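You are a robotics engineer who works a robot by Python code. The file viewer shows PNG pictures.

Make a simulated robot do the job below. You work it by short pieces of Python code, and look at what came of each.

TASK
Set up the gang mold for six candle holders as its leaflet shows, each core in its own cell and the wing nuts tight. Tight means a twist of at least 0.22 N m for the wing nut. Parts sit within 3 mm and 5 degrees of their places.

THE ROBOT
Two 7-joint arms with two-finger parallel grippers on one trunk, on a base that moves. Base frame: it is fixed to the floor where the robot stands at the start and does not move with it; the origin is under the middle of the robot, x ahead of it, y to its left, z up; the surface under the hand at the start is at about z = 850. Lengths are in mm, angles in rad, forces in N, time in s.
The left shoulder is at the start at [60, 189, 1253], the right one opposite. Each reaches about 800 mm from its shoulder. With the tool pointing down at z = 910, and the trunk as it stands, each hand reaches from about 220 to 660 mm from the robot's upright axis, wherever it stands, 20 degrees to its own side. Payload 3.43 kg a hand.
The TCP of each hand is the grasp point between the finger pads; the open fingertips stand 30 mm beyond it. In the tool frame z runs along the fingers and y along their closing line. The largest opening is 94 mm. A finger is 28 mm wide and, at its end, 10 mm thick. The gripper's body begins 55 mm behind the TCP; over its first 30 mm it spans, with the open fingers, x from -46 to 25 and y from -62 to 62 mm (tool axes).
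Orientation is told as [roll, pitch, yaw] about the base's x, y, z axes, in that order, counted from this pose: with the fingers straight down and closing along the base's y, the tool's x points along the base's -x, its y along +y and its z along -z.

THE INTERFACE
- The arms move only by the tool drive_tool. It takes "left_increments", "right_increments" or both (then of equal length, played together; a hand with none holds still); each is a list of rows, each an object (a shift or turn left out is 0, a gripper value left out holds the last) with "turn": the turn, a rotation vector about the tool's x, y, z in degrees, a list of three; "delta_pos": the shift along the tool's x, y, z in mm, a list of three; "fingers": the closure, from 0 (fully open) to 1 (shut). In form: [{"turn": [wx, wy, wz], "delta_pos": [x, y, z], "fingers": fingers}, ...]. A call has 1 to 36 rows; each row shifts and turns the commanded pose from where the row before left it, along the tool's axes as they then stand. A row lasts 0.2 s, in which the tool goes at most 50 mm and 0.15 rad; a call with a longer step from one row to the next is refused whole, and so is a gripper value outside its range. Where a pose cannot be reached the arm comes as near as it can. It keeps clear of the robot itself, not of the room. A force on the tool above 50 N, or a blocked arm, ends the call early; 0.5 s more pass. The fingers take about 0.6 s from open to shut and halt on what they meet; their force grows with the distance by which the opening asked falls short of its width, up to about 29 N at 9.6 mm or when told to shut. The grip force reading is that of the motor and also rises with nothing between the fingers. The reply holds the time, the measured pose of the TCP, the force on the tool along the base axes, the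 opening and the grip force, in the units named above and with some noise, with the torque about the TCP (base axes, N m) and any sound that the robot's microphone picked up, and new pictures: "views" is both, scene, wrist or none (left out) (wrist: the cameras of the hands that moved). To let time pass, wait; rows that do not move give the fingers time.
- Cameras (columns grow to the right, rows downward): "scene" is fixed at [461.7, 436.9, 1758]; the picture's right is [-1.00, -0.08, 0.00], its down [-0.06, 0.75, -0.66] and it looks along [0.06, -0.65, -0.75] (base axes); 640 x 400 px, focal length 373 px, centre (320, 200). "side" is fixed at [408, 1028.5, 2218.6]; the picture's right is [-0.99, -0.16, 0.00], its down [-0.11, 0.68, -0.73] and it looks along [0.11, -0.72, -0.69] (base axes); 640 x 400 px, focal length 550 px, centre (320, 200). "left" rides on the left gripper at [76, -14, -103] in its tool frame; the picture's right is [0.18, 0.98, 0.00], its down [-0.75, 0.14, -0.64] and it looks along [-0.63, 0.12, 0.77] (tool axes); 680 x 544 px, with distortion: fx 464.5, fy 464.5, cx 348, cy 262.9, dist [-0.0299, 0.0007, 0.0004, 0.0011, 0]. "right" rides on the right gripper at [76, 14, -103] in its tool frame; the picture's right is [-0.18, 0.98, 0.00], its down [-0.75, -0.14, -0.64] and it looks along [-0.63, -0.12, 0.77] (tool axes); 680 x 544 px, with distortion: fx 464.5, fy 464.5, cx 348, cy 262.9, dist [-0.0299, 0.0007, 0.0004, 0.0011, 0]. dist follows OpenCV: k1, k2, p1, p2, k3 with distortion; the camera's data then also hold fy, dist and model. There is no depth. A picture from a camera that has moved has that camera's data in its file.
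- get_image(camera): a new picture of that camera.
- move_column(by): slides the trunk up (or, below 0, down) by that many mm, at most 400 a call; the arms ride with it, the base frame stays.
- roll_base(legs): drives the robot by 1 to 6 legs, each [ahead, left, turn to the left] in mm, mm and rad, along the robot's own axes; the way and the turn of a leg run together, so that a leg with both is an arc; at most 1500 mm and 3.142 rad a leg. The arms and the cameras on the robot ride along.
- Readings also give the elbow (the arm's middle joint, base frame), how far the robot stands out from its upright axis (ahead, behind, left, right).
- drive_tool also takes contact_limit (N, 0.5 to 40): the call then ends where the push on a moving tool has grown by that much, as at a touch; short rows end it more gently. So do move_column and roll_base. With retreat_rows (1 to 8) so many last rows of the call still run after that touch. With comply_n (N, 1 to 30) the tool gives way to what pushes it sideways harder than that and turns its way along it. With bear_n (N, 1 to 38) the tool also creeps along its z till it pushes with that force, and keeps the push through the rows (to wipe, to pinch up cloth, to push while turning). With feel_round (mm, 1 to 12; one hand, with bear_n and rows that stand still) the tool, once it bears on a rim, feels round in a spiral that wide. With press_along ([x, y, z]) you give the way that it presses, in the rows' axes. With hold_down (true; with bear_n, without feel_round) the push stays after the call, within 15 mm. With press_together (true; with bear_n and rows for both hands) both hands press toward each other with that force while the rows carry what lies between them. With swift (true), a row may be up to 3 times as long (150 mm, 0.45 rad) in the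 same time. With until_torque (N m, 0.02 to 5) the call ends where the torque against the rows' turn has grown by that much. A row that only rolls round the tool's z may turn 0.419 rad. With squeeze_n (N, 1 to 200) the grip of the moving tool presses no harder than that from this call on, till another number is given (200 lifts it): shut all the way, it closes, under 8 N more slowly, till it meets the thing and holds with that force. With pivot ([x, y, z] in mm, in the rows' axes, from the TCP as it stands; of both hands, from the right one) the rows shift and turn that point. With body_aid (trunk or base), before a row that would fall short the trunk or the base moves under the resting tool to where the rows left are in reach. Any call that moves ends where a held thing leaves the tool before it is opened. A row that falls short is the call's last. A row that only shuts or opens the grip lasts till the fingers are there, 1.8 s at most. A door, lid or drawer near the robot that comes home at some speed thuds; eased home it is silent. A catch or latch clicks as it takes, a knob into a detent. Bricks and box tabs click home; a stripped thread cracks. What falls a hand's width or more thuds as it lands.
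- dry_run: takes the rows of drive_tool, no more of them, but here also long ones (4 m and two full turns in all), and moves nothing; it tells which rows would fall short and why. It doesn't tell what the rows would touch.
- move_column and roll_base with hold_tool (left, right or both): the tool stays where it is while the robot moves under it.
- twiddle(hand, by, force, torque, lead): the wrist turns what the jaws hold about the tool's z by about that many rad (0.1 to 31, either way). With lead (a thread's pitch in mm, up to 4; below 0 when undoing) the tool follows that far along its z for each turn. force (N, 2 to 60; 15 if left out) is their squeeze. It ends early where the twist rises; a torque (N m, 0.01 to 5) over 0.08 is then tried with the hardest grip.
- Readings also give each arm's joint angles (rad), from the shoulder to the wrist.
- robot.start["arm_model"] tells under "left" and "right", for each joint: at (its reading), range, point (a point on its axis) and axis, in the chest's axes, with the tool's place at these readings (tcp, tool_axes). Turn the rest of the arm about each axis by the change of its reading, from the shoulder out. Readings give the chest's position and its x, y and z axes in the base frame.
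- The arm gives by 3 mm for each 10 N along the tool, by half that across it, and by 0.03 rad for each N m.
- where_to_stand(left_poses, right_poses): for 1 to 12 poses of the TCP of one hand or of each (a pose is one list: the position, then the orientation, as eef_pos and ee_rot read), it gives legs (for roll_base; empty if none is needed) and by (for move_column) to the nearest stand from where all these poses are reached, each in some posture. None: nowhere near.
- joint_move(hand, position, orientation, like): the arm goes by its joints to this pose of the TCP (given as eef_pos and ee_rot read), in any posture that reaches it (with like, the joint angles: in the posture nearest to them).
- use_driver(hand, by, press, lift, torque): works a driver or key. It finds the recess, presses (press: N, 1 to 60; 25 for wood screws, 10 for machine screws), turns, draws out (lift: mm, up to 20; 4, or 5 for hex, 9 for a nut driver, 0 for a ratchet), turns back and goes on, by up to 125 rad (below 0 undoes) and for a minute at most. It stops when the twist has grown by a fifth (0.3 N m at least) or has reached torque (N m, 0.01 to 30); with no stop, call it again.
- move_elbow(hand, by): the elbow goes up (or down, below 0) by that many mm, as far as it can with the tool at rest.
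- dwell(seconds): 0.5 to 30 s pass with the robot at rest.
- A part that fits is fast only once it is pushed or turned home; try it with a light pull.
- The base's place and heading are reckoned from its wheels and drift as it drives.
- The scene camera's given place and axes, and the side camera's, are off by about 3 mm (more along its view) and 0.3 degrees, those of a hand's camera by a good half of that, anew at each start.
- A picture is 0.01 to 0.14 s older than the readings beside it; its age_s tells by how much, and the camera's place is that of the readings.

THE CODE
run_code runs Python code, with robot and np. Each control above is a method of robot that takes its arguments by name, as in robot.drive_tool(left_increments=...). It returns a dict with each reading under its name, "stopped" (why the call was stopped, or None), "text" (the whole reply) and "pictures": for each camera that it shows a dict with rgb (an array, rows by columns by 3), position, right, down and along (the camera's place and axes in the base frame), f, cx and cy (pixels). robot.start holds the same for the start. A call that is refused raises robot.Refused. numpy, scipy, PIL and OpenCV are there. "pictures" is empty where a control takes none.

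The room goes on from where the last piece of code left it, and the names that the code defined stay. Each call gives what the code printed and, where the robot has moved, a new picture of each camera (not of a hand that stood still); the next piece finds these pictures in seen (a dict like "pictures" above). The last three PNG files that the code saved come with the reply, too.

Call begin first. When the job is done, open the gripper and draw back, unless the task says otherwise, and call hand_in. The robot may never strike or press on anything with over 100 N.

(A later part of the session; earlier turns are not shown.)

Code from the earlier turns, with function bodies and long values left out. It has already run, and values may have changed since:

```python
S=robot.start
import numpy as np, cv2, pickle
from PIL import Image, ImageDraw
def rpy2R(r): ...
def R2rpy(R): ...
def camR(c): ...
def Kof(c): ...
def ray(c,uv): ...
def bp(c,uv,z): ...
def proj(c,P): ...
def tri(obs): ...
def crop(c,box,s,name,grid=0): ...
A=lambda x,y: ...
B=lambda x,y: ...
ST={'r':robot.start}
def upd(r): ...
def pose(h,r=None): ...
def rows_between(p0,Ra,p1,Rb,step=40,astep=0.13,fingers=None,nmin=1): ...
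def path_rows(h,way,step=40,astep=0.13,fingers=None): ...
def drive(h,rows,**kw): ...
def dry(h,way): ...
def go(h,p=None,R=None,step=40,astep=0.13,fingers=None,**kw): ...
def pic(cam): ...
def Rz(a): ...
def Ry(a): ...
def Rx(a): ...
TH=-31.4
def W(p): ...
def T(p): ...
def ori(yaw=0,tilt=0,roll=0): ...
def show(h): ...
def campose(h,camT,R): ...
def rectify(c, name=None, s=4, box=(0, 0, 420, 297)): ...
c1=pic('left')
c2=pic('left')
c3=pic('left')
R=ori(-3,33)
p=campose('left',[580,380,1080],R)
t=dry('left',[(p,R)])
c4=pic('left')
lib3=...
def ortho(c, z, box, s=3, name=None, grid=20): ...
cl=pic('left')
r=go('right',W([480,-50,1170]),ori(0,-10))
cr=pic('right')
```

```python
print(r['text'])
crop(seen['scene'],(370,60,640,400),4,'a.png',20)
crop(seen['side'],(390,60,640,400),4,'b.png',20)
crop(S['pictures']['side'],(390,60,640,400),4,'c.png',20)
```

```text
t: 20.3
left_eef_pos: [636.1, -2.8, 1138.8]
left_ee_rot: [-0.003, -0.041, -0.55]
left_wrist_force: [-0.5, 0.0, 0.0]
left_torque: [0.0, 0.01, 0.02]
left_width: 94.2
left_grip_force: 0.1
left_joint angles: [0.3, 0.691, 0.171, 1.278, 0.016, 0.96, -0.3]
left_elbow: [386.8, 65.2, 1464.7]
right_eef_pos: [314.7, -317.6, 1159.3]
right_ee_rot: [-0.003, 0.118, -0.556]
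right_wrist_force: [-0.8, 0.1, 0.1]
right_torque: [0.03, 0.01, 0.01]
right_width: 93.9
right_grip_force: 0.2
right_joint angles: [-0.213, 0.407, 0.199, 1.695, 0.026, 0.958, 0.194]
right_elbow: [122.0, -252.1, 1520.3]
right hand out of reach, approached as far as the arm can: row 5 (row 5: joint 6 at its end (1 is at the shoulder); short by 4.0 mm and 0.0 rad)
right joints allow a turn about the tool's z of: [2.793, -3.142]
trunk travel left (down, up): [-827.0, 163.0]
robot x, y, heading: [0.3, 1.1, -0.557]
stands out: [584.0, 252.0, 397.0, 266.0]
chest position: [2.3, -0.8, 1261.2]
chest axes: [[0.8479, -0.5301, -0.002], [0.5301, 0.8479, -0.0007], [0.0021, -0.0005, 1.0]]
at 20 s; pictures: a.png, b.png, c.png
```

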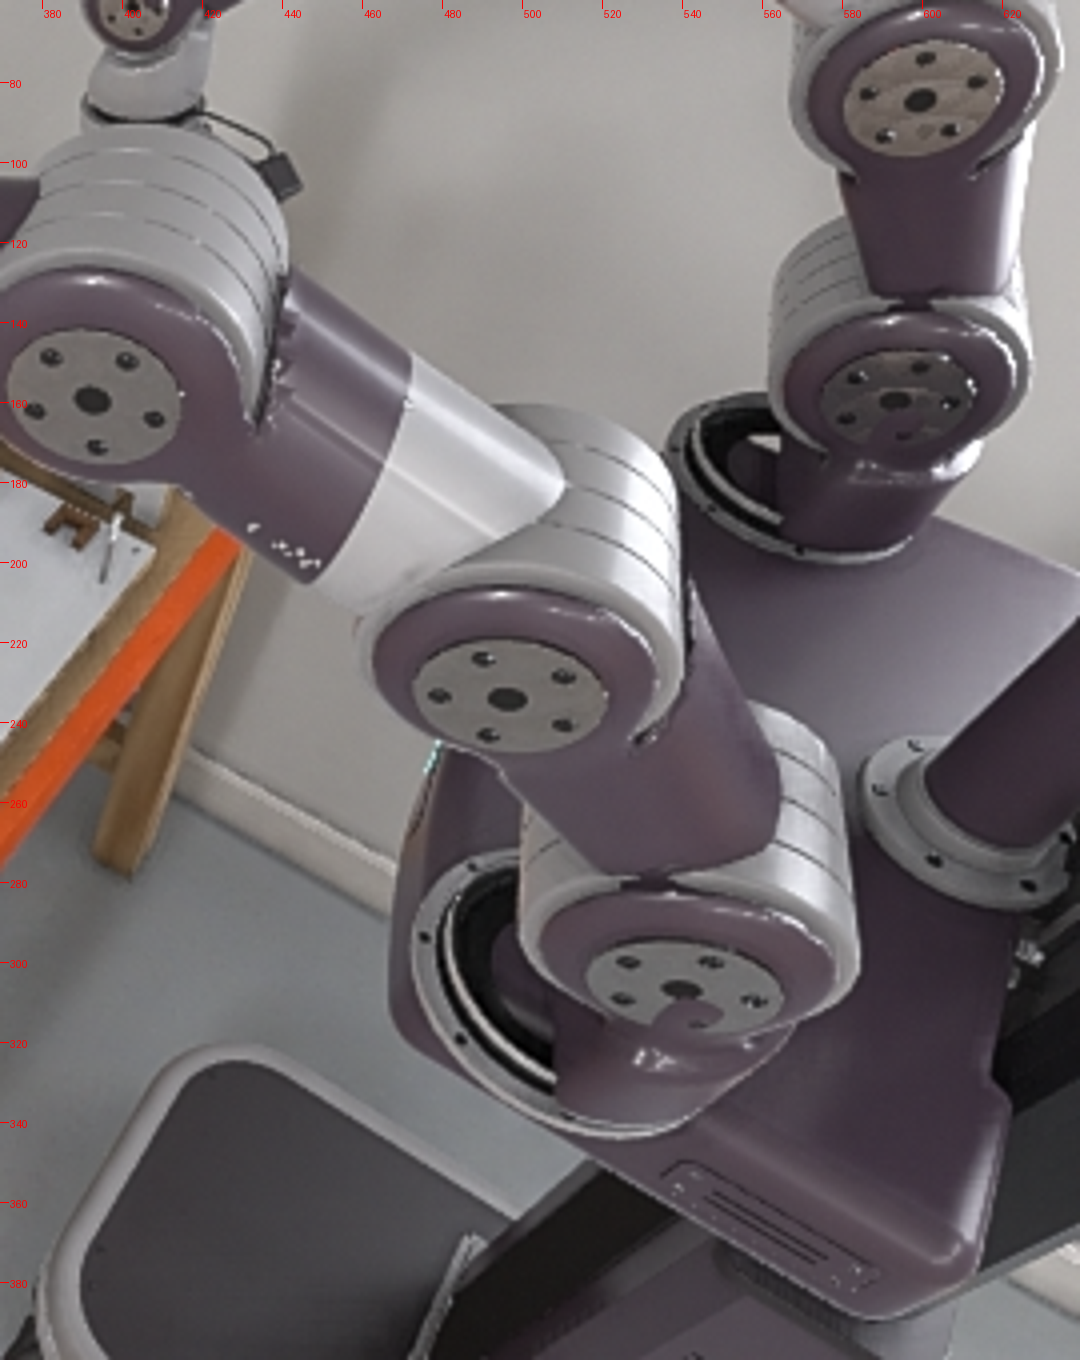

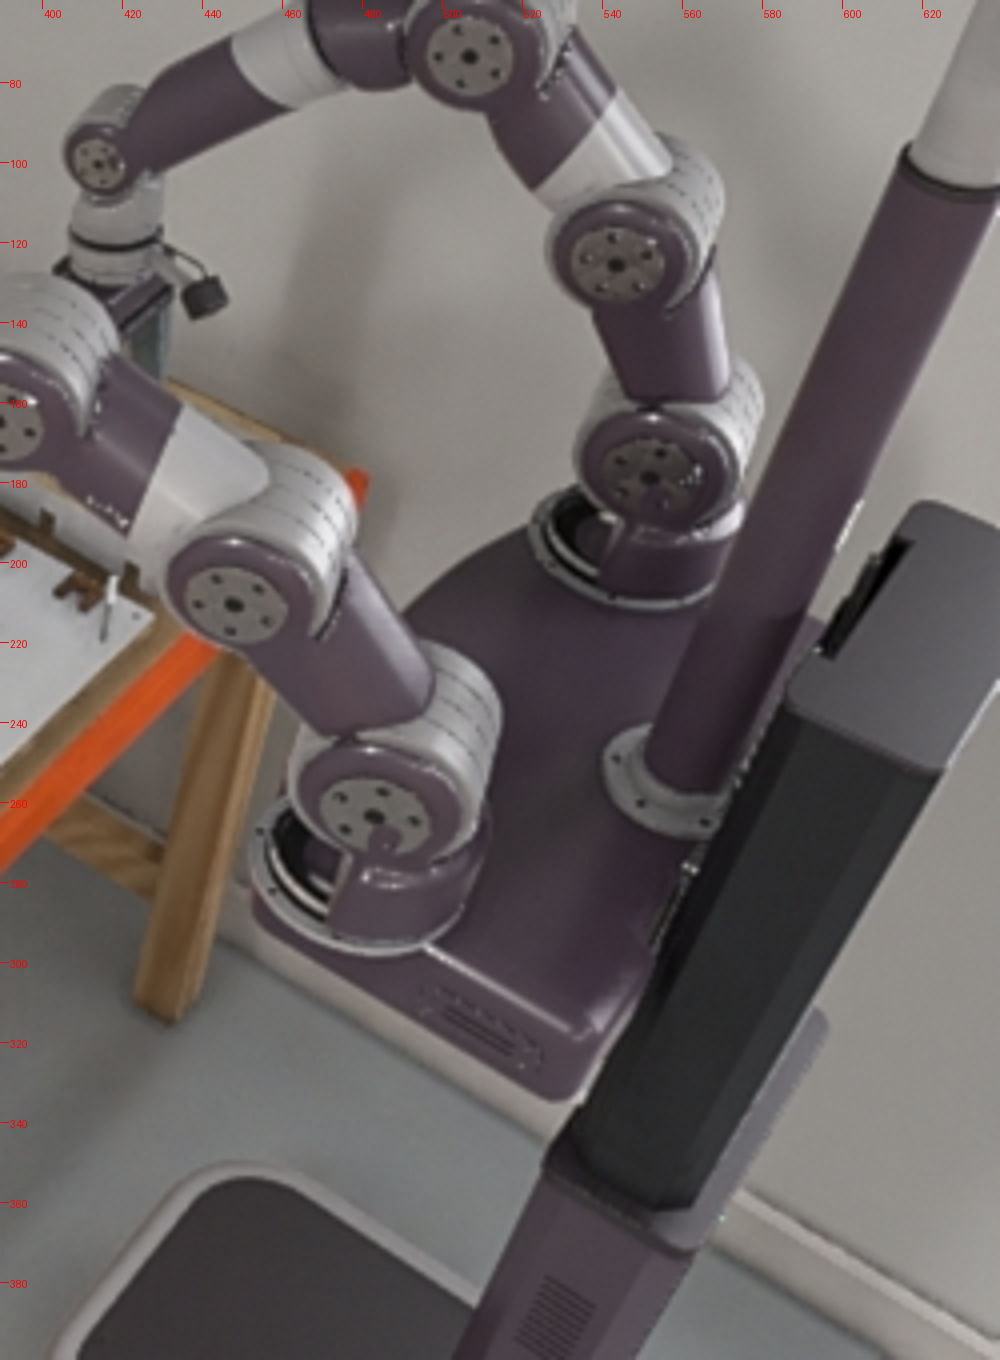

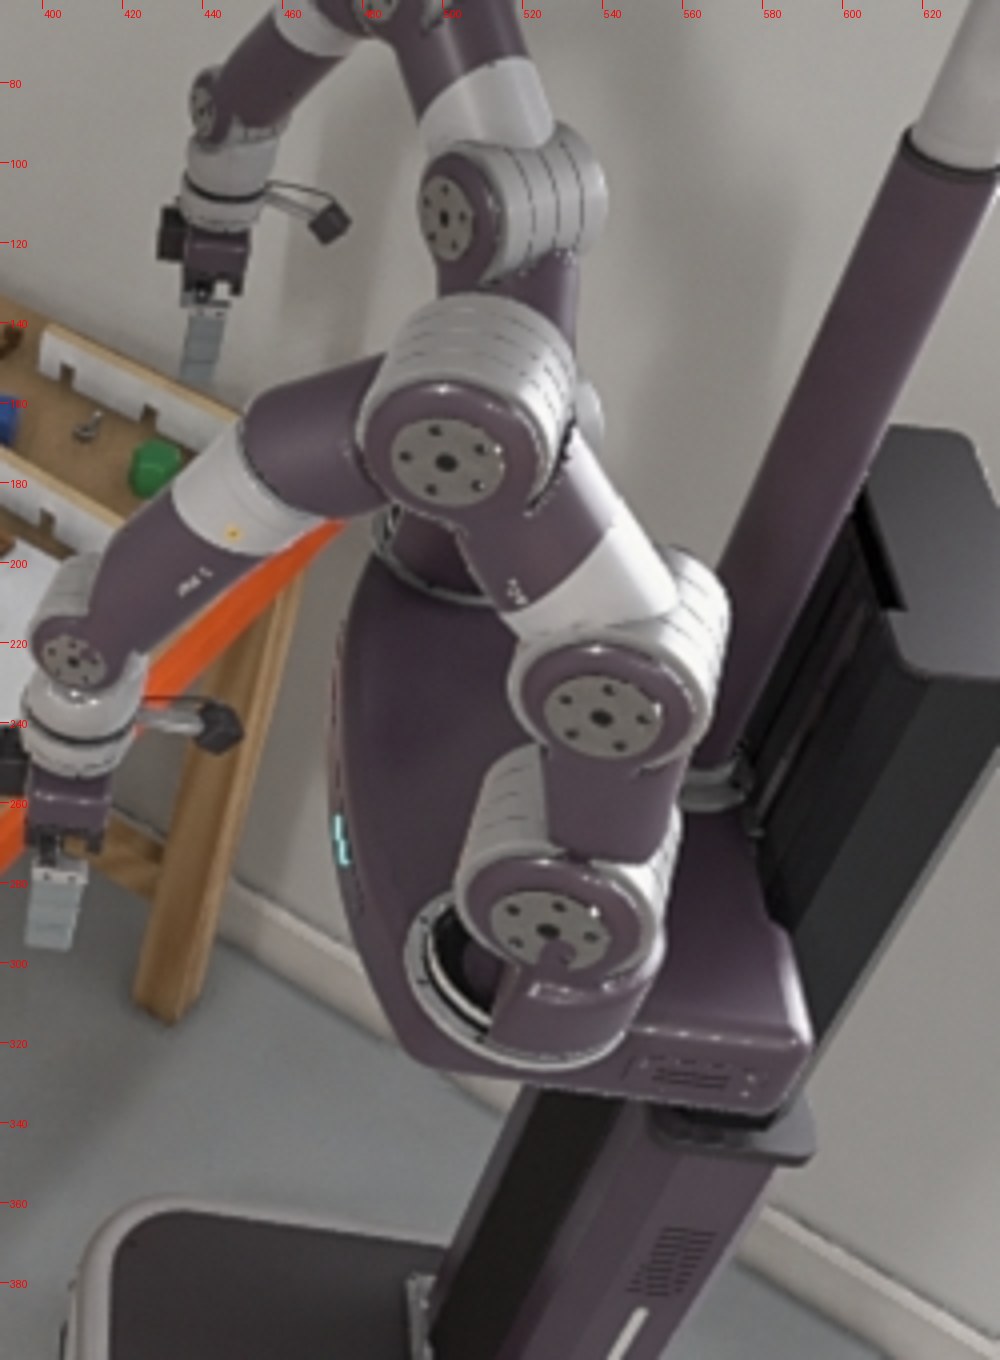

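```python
lib2b=r'''
STD=('t:','left_','right_','trunk travel','robot x','stands out','chest ','left joints allow','right joints allow')
def notes(r):
    for l in r['text'].split('\n'):
        if l.strip() and not l.startswith(STD): print('  >>',l)
def drive(h,rows,**kw):
    for i in range(0,len(rows),36):
        r=upd(robot.drive_tool(**{h+'_increments':rows[i:i+36]},**kw)); notes(r)
        if r['stopped']: print('STOP:',r['stopped']); break
    return r
def base():
    b=ST['r']['robot x, y, heading']; return np.r_[T([b[0],b[1],0])[:2],np.degrees(b[2])-TH]
def roll_to(n,l,**kw):
    b=base(); d=Rz(-b[2])@np.array([n-b[0],l-b[1],0])
    r=upd(robot.roll_base(legs=[[float(d[0]),float(d[1]),0.0]],**kw)); notes(r); print('base',base(),r['stopped']); return r
def wait(s=0.5):
    return upd(robot.dwell(seconds=s))
'''
open('lib2b.py','w').write(lib2b); exec(lib2b)
go('left',W([360,280,1100]),ori()); go('right',W([330,-160,1100]),ori())
roll_to(140,0)
P=[]
for i in range(8):
    r=robot.get_image(camera='right'); c=r['pictures']['right']
    P.append(np.r_[r.get('right_eef_pos',[0,0,0]),np.degrees(r.get('right_ee_rot',[0,0,0])),c['position'],c['along']*100])
print(np.array(P)); print(r.keys())
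P=[]
for i in range(6):
    r=wait(); P.append(np.r_[r['right_eef_pos'],np.degrees(r['right_ee_rot']),r['right_wrist_force'],r['chest position']])
print(np.array(P))
```

```text
base [139.9   -0.02  -0.63] None
[[   0.      0.      0.      0.      0.      0.    257.3  -331.7  1203.2    47.93  -42.41  -76.84]
 [   0.      0.      0.      0.      0.      0.    257.3  -331.7  1203.2    47.93  -42.41  -76.84]
 [   0.      0.      0.      0.      0.      0.    257.3  -331.7  1203.2    47.93  -42.41  -76.84]
 [   0.      0.      0.      0.      0.      0.    257.3  -331.7  1203.2    47.93  -42.41  -76.84]
 [   0.      0.      0.      0.      0.      0.    257.3  -331.7  1203.2    47.93  -42.41  -76.84]
 [   0.      0.      0.      0.      0.      0.    257.3  -331.7  1203.2    47.93  -42.41  -76.84]
 [   0.      0.      0.      0.      0.      0.    257.3  -331.7  1203.2    47.93  -42.41  -76.84]
 [   0.      0.      0.      0.      0.      0.    257.3  -331.7  1203.2    47.93  -42.41  -76.84]]
dict_keys(['stopped', 'text', 'taken', 'pictures'])
[[ 316.3  -383.7  1099.3     0.29    0.23  -31.34   -0.6    -0.6    -0.1   121.    -74.   1262.  ]
 [ 316.   -383.5  1099.4     0.29    0.11  -31.34    0.     -0.4    -0.5   120.8   -73.8  1262.  ]
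 [ 316.   -383.5  1099.5     0.29    0.11  -31.34   -0.1     0.9    -0.1   120.7   -73.8  1262.  ]
 [ 316.   -383.5  1099.5     0.29    0.11  -31.34    0.4    -0.1     0.4   120.7   -73.8  1262.  ]
 [ 316.   -383.5  1099.5     0.29    0.11  -31.34   -0.6     0.8    -0.4   120.7   -73.8  1262.  ]
 [ 316.   -383.5  1099.5     0.29    0.11  -31.34   -0.8     0.1    -0.3   120.7   -73.8  1262.  ]]
at 28 s; pictures: scene, right, left, side
```

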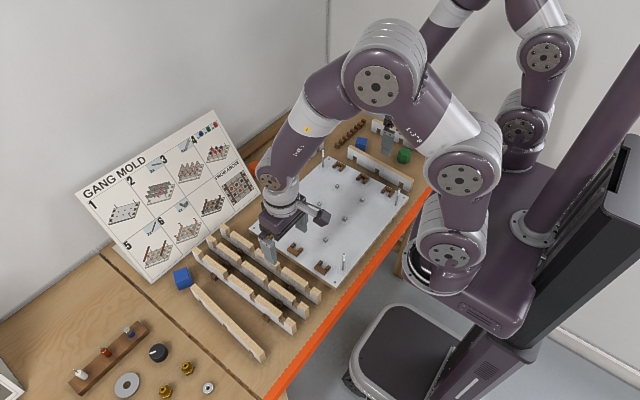

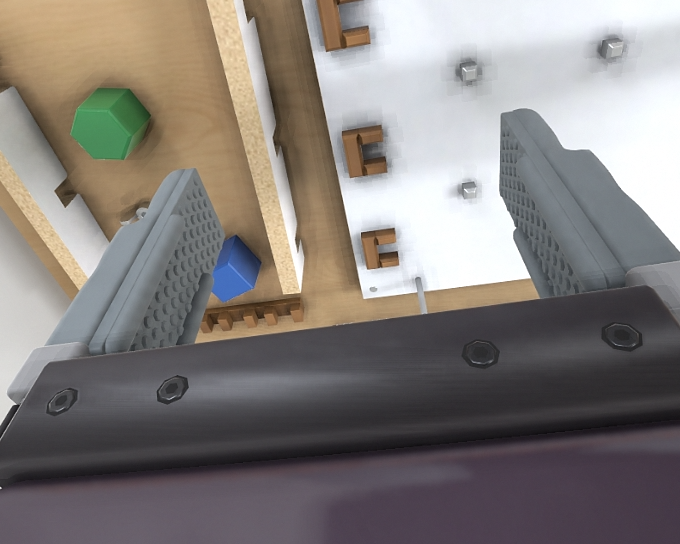

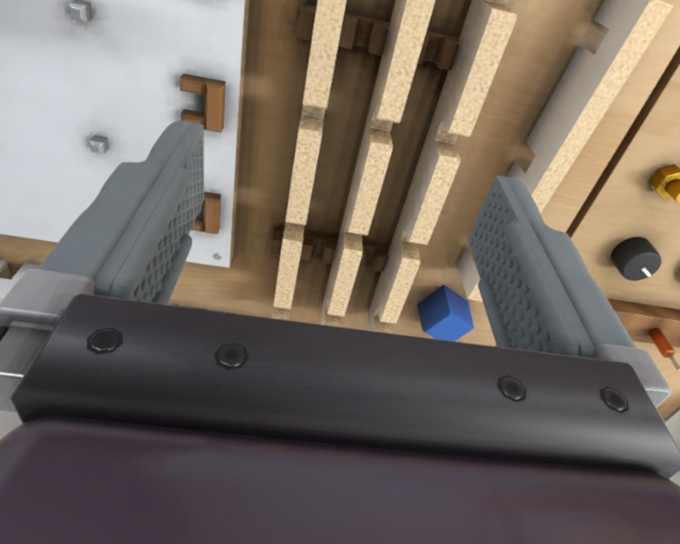

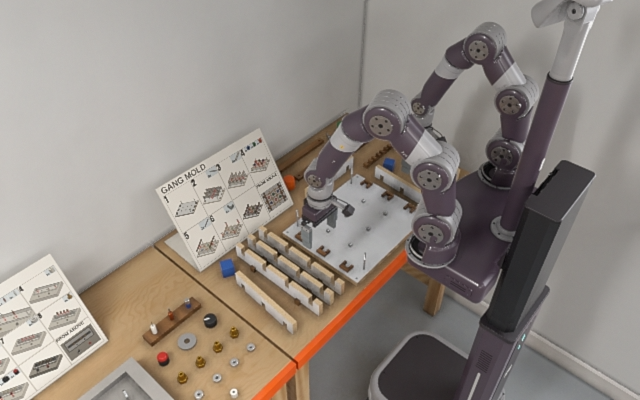

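```python
lib4=r'''
def snap(h,t=1.0):
    if t: r=wait(t)
    c=dict(pic(h)); p,R=pose(h); c['tcp']=p; c['R']=R; c['hand']=h; c['w']=ST['r'][h+'_width']; c['q']=ST['r'][h+'_joint angles']
    return c
def sheet(cs,name,cols=3,h=340,s=1):
    ims=[c['rgb'][:h] if isinstance(c,dict) else np.array(c) for c in cs]
    H=max(i.shape[0] for i in ims); Wd=max(i.shape[1] for i in ims)
    rows=(len(ims)+cols-1)//cols; out=np.zeros((rows*H,cols*Wd,3),np.uint8)
    for k,i in enumerate(ims): out[k//cols*H:k//cols*H+i.shape[0],k%cols*Wd:k%cols*Wd+i.shape[1]]=i
    I=Image.fromarray(out)
    if s!=1: I=I.resize((int(I.width*s),int(I.height*s)),Image.BICUBIC)
    I.save(name)
'''
open('lib4.py','w').write(lib4); exec(lib4)
go('left',W([470,340,1100]),ori())
VR=[]
for p,y in [((430,-100,1080),0),((430,40,1080),0),((560,60,1050),0),((580,-120,1030),0),((480,-150,1060),60),((560,-100,1080),90),((640,-40,1060),120),((560,-20,1000),90),((500,20,1060),-45),((500,40,1080),-90),((600,-40,1020),-90),((500,-80,1000),-30)]:
    go('right',W(p),ori(y)); VR.append(snap('right')); show('right')
sheet(VR,'a.png')
```

```text
right T [ 426.3  -103.21 1080.6 ] rpyT [0.   0.11 0.12] F [-0.16  0.84  0.2 ] tq [-0.03 -0.02 -0.01] w 93.9 g 0.1 q [-0.37  0.07  0.49  2.25  0.    0.33  0.36]
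right T [ 432.25   41.36 1080.6 ] rpyT [0.   0.   0.23] F [ 0.25  0.74 -0.3 ] tq [-0.01 -0.01  0.  ] w 93.9 g 0.1 q [-0.79  0.28  0.41  1.96  0.    0.49  0.78]
right T [ 561.99   60.1  1048.9 ] rpyT [-0.17 -0.06 -0.28] F [-0.04  1.03 -0.6 ] tq [-0.02 -0.01  0.01] w 93.9 g 0.0 q [-0.62  0.64  0.31  1.52 -0.01  0.67  0.62]
right T [ 579.12 -120.17 1028.7 ] rpyT [-0.11  0.    0.17] F [-0.19  0.12  0.2 ] tq [ 0.    0.01 -0.03] w 93.9 g 0.1 q [-0.19  0.52  0.42  1.71  0.    0.48  0.18]
right T [ 480.11 -151.44 1061.2 ] rpyT [-0.17 -0.29 59.59] F [ 0.07 -0.31  0.7 ] tq [-0.   -0.01  0.01] w 93.9 g 0.2 q [-0.15  0.19  0.52  2.09  0.01  0.34 -0.91]
right T [ 559.64  -97.85 1080.3 ] rpyT [-0.06 -0.11 90.24] F [0.17 0.1  0.4 ] tq [-0.01  0.    0.01] w 93.9 g 0.1 q [-0.26  0.38  0.39  1.79  0.01  0.58 -1.33]
right T [ 639.54  -40.65 1060.  ] rpyT [  0.29  -0.11 119.69] F [ 0.17  0.1  -0.3 ] tq [-0.01  0.01  0.02] w 93.9 g 0.1 q [-0.34  0.7   0.27  1.41  0.    0.77 -1.77]
right T [ 561.07  -20.36 1000.3 ] rpyT [-0.23  0.06 90.36] F [-0.21  0.92 -0.1 ] tq [-0.04  0.    0.  ] w 93.9 g 0.2 q [-0.45  0.61  0.44  1.62 -0.01  0.46 -1.13]
right T [ 501.85   21.4  1060.  ] rpyT [ -0.17   0.34 -44.86] F [ 0.83  0.74 -0.2 ] tq [ 0.01 -0.   -0.02] w 93.9 g 0.0 q [-0.61  0.4   0.44  1.78  0.01  0.53  1.38]
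right T [ 497.63   38.86 1079.4 ] rpyT [  0.23   0.   -90.3 ] F [ 0.32  0.43 -0.8 ] tq [-0.04  0.    0.01] w 93.9 g 0.1 q [-0.66  0.38  0.41  1.76 -0.    0.59  2.23]
right T [ 597.84  -39.51 1019.4 ] rpyT [ -0.11  -0.34 -89.61] F [0.24 0.38 0.3 ] tq [ 0.   -0.02  0.02] w 93.9 g 0.1 q [-0.37  0.64  0.4   1.52 -0.01  0.58  1.93]
right T [503.3  -80.22 999.9 ] rpyT [  0.29   0.06 -30.36] F [ 0.06 -0.67  0.  ] tq [ 0.02 -0.03  0.01] w 93.9 g 0.1 q [-0.35  0.43  0.57  1.88  0.02  0.26  0.85]
at 62 s; pictures: scene, right, left, side
```

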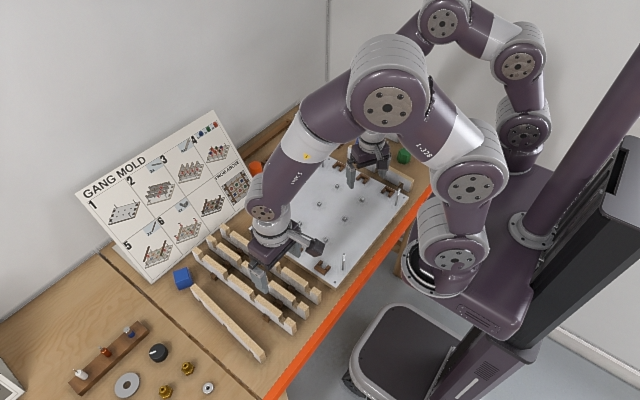

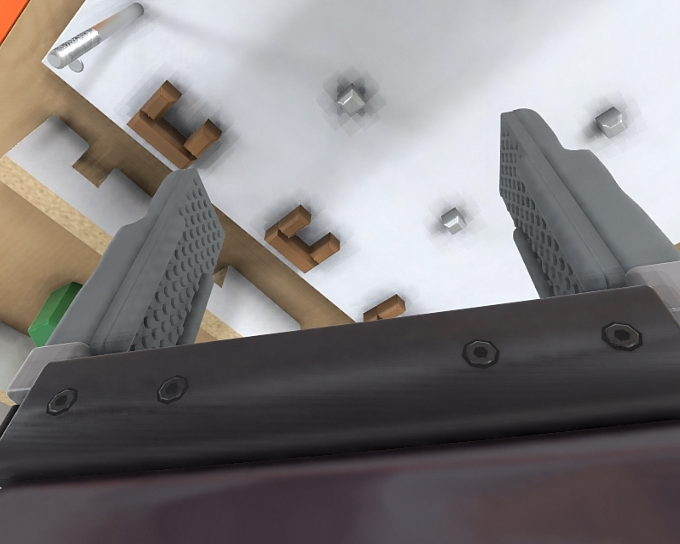

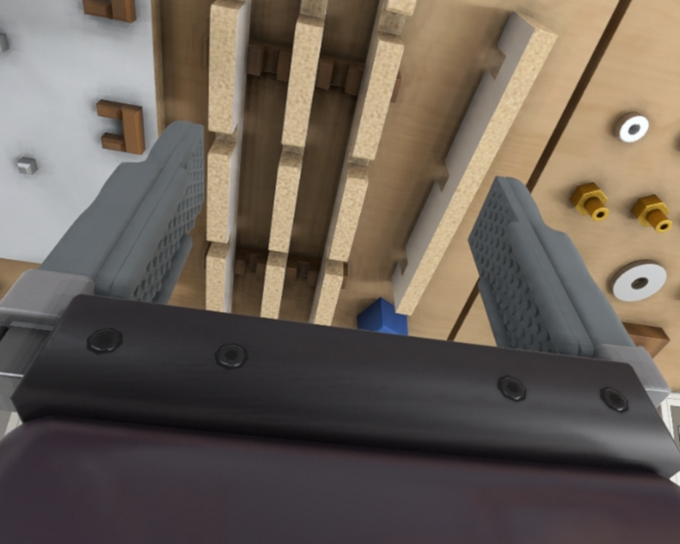

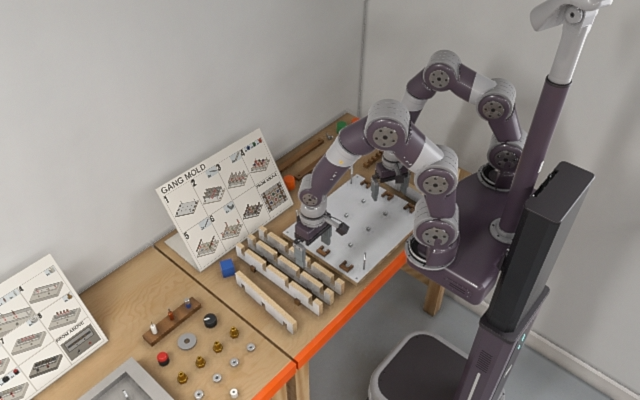

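View /workdir/runs/start0/a.png

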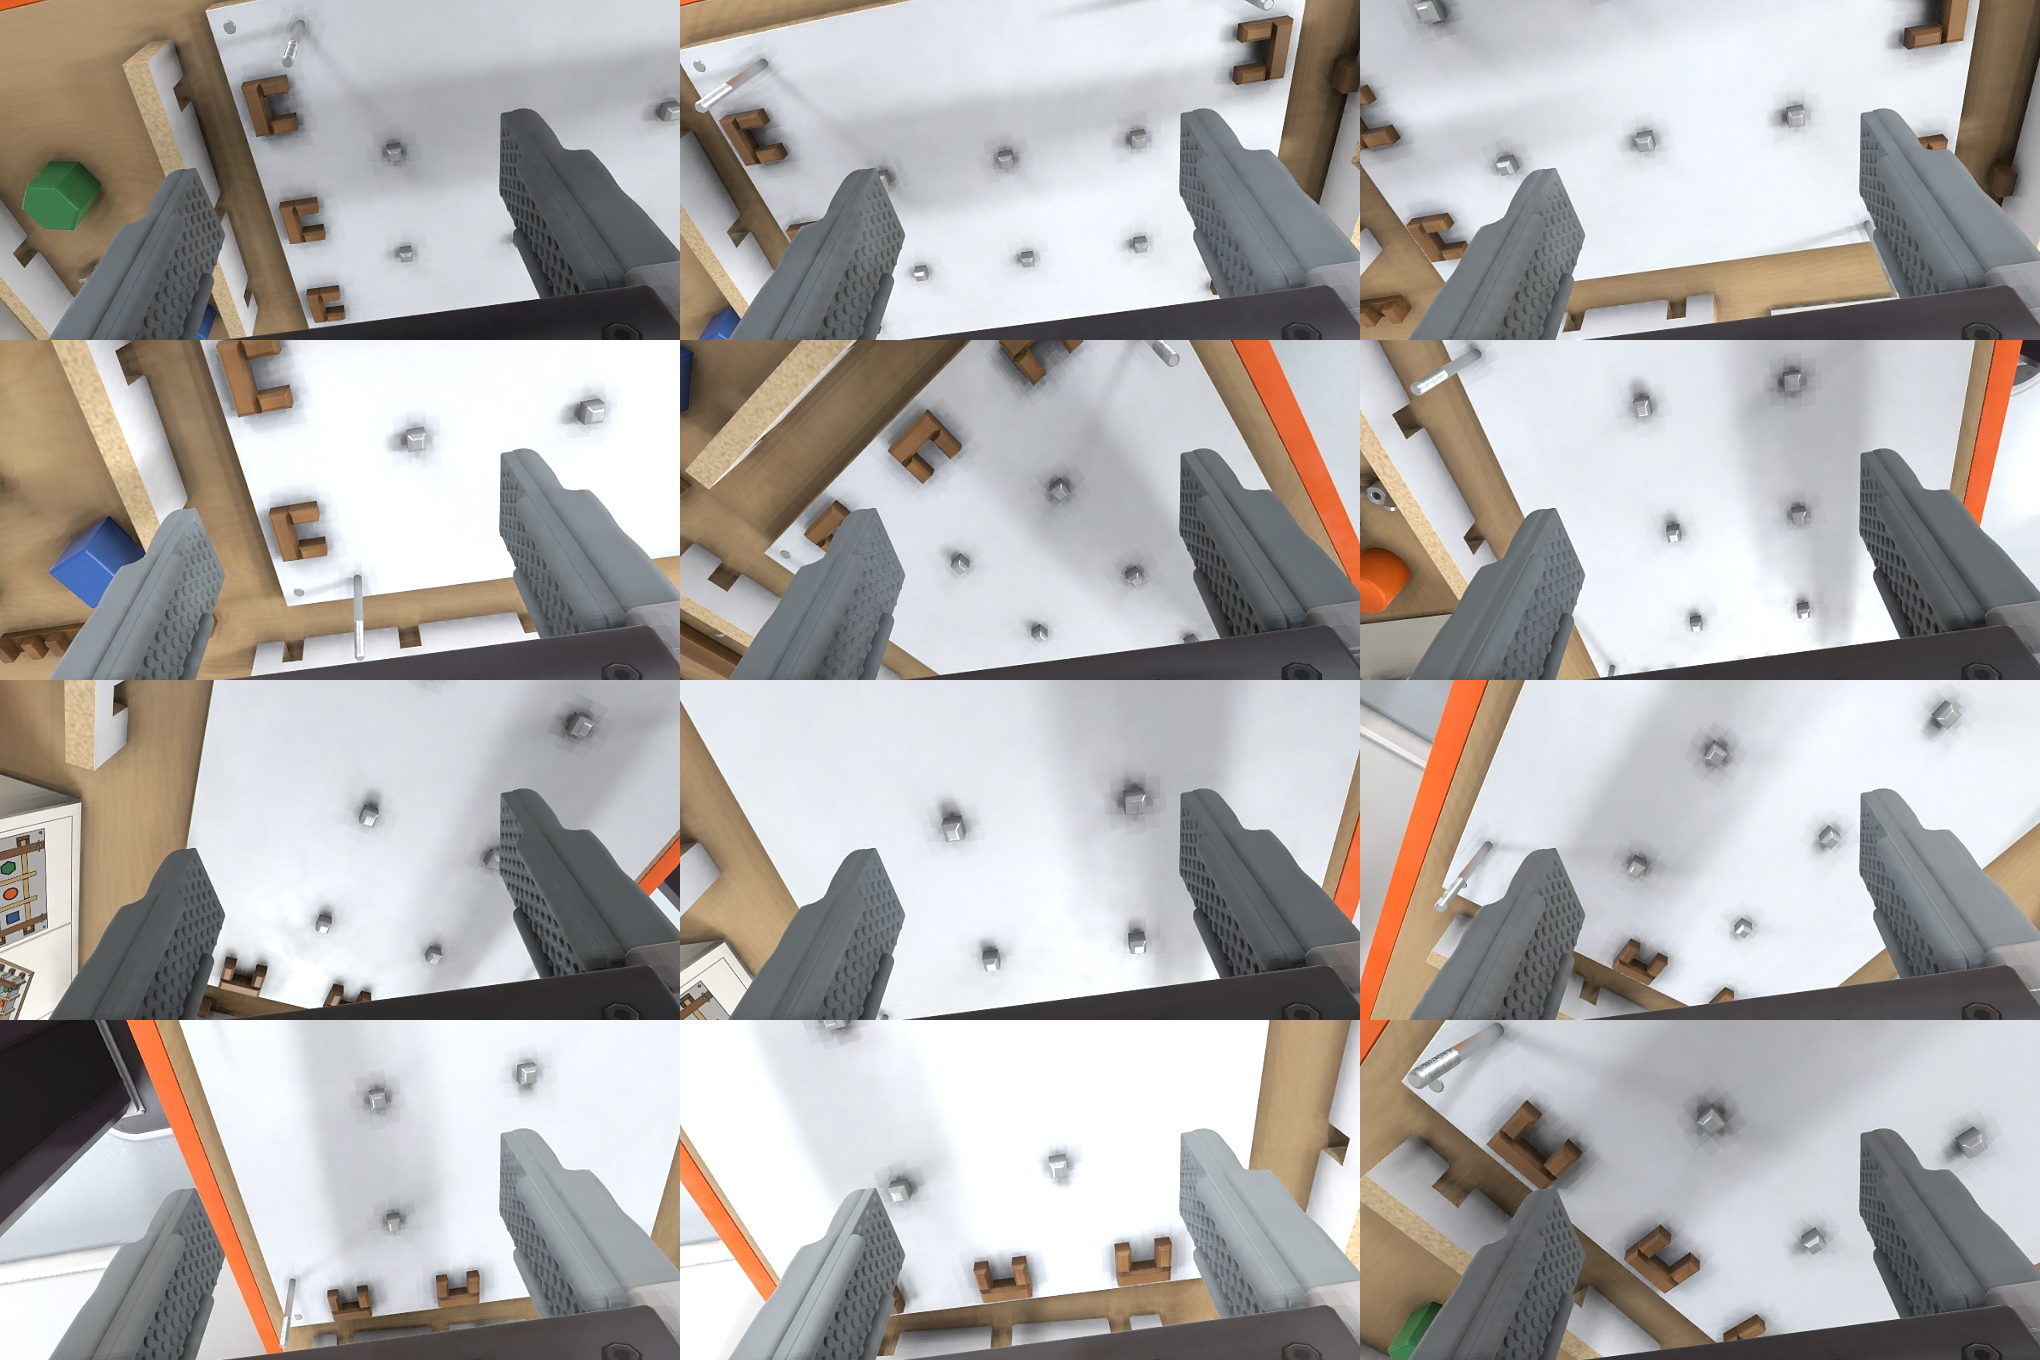

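```python
for p,y in [((560,60,1060),90),((590,100,1040),10)]:
    pass
go('right',W((470,60,1080)),ori(60)); VR.append(snap('right'))
go('right',W((610,70,1060)),ori(60)); VR.append(snap('right'))
go('right',W((470,-330,1100)),ori(0)); show('right')
VL=[]
for p,y in [((430,130,1080),0),((430,0,1080),0),((570,-40,1050),0),((590,130,1030),0),((480,180,1060),-60),((560,100,1080),-90),((640,0,1060),-110),((560,-30,1020),-90),((500,0,1060),45),((500,0,1080),90),((600,60,1020),90),((490,100,1010),30)]:
    go('left',W(p),ori(y)); VL.append(snap('left'))
show('left')
sheet(VL,'a.png',s=0.75)
sheet(VR[-2:],'b.png',2)
```

```text
right T [ 472.54 -328.86 1102.1 ] rpyT [-0.11 -0.06  0.29] F [ 0.37  0.35 -0.1 ] tq [-0.02 -0.    0.  ] w 93.9 g 0.0 q [ 0.46  0.13  0.48  2.01  0.    0.53 -0.48]
left T [ 491.47  102.12 1013.6 ] rpyT [-0.06 -0.06 29.97] F [0.43 0.26 0.1 ] tq [ 0.01 -0.    0.  ] w 94.2 g 0.1 q [-0.28  0.3   0.65  1.93 -0.01  0.26  0.81]
at 106 s; pictures: scene, right, left, side, a.png, b.png
```

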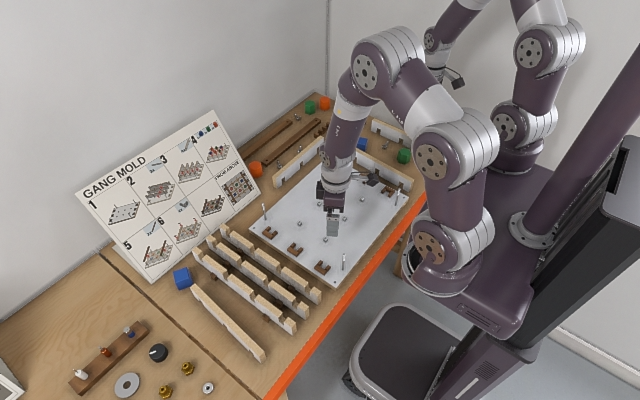

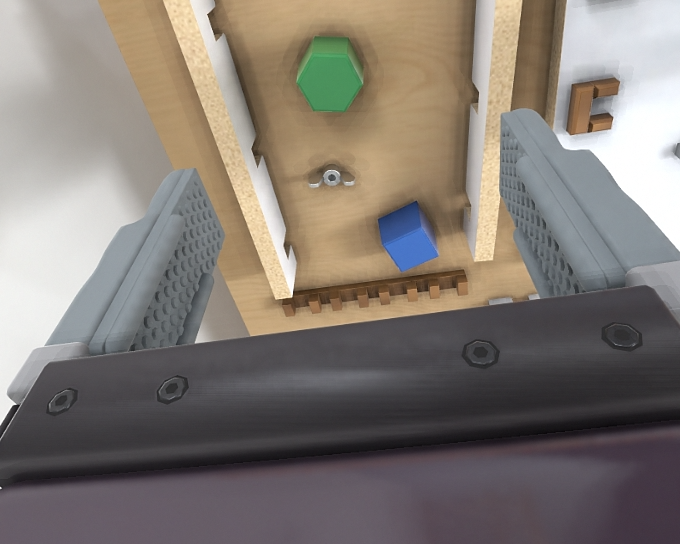

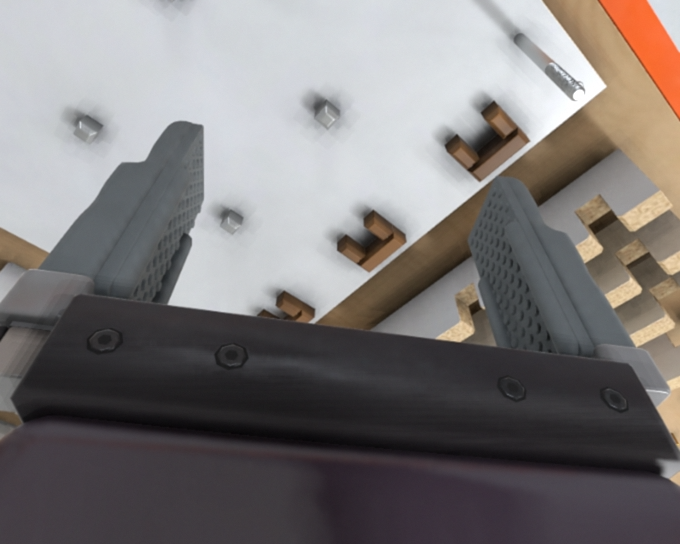

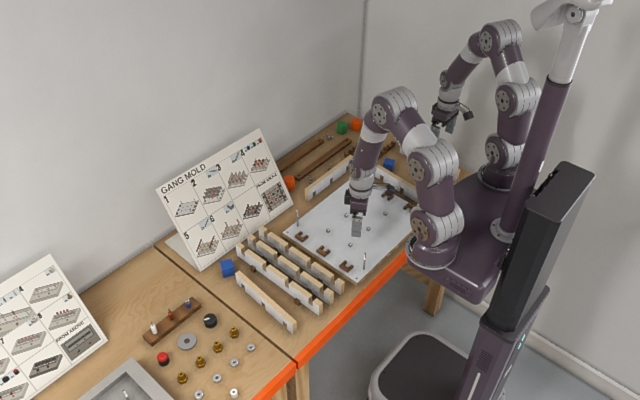

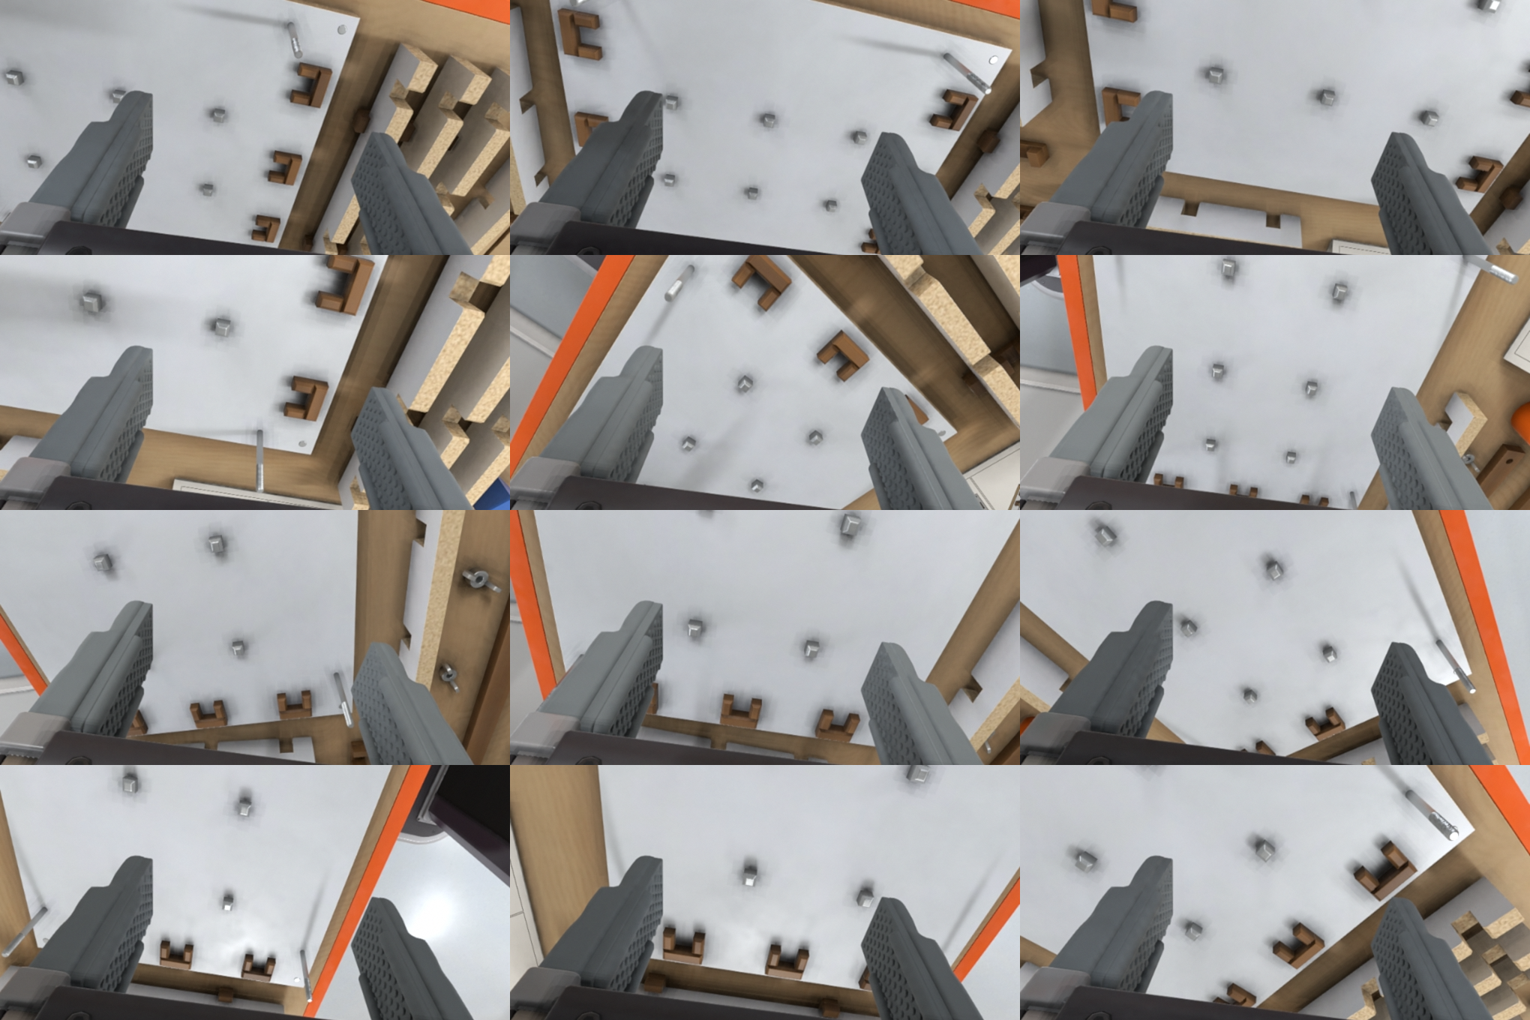

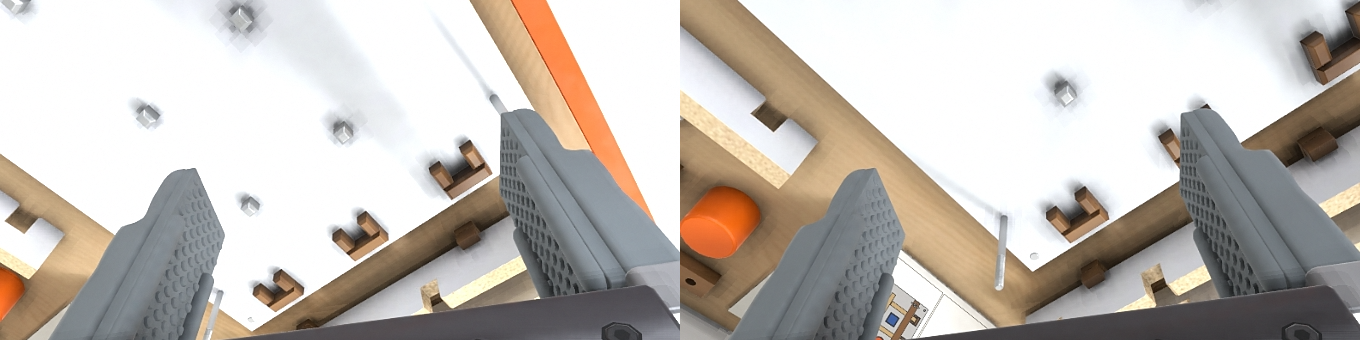

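```python
pickle.dump((VR,VL),open('cal.pkl','wb'))
ims=[crop(VR[11],(30,0,240,180),4,None,20),crop(VR[11],(320,60,390,130),10,None,10),crop(VR[10],(280,200,510,290),3.6,None,20),crop(VR[3],(250,150,400,330),4,None,20)]
sheet(ims,'a.png',2)
ims=[ortho(VR[i],868,(400,520,-210,-70),3.5) for i in (0,1,11)]+[ortho(VR[i],868,(610,740,-210,-70),3.5) for i in (2,3,10)]
sheet(ims,'b.png',3)
```

```text
at 106 s; pictures: a.png, b.png
```

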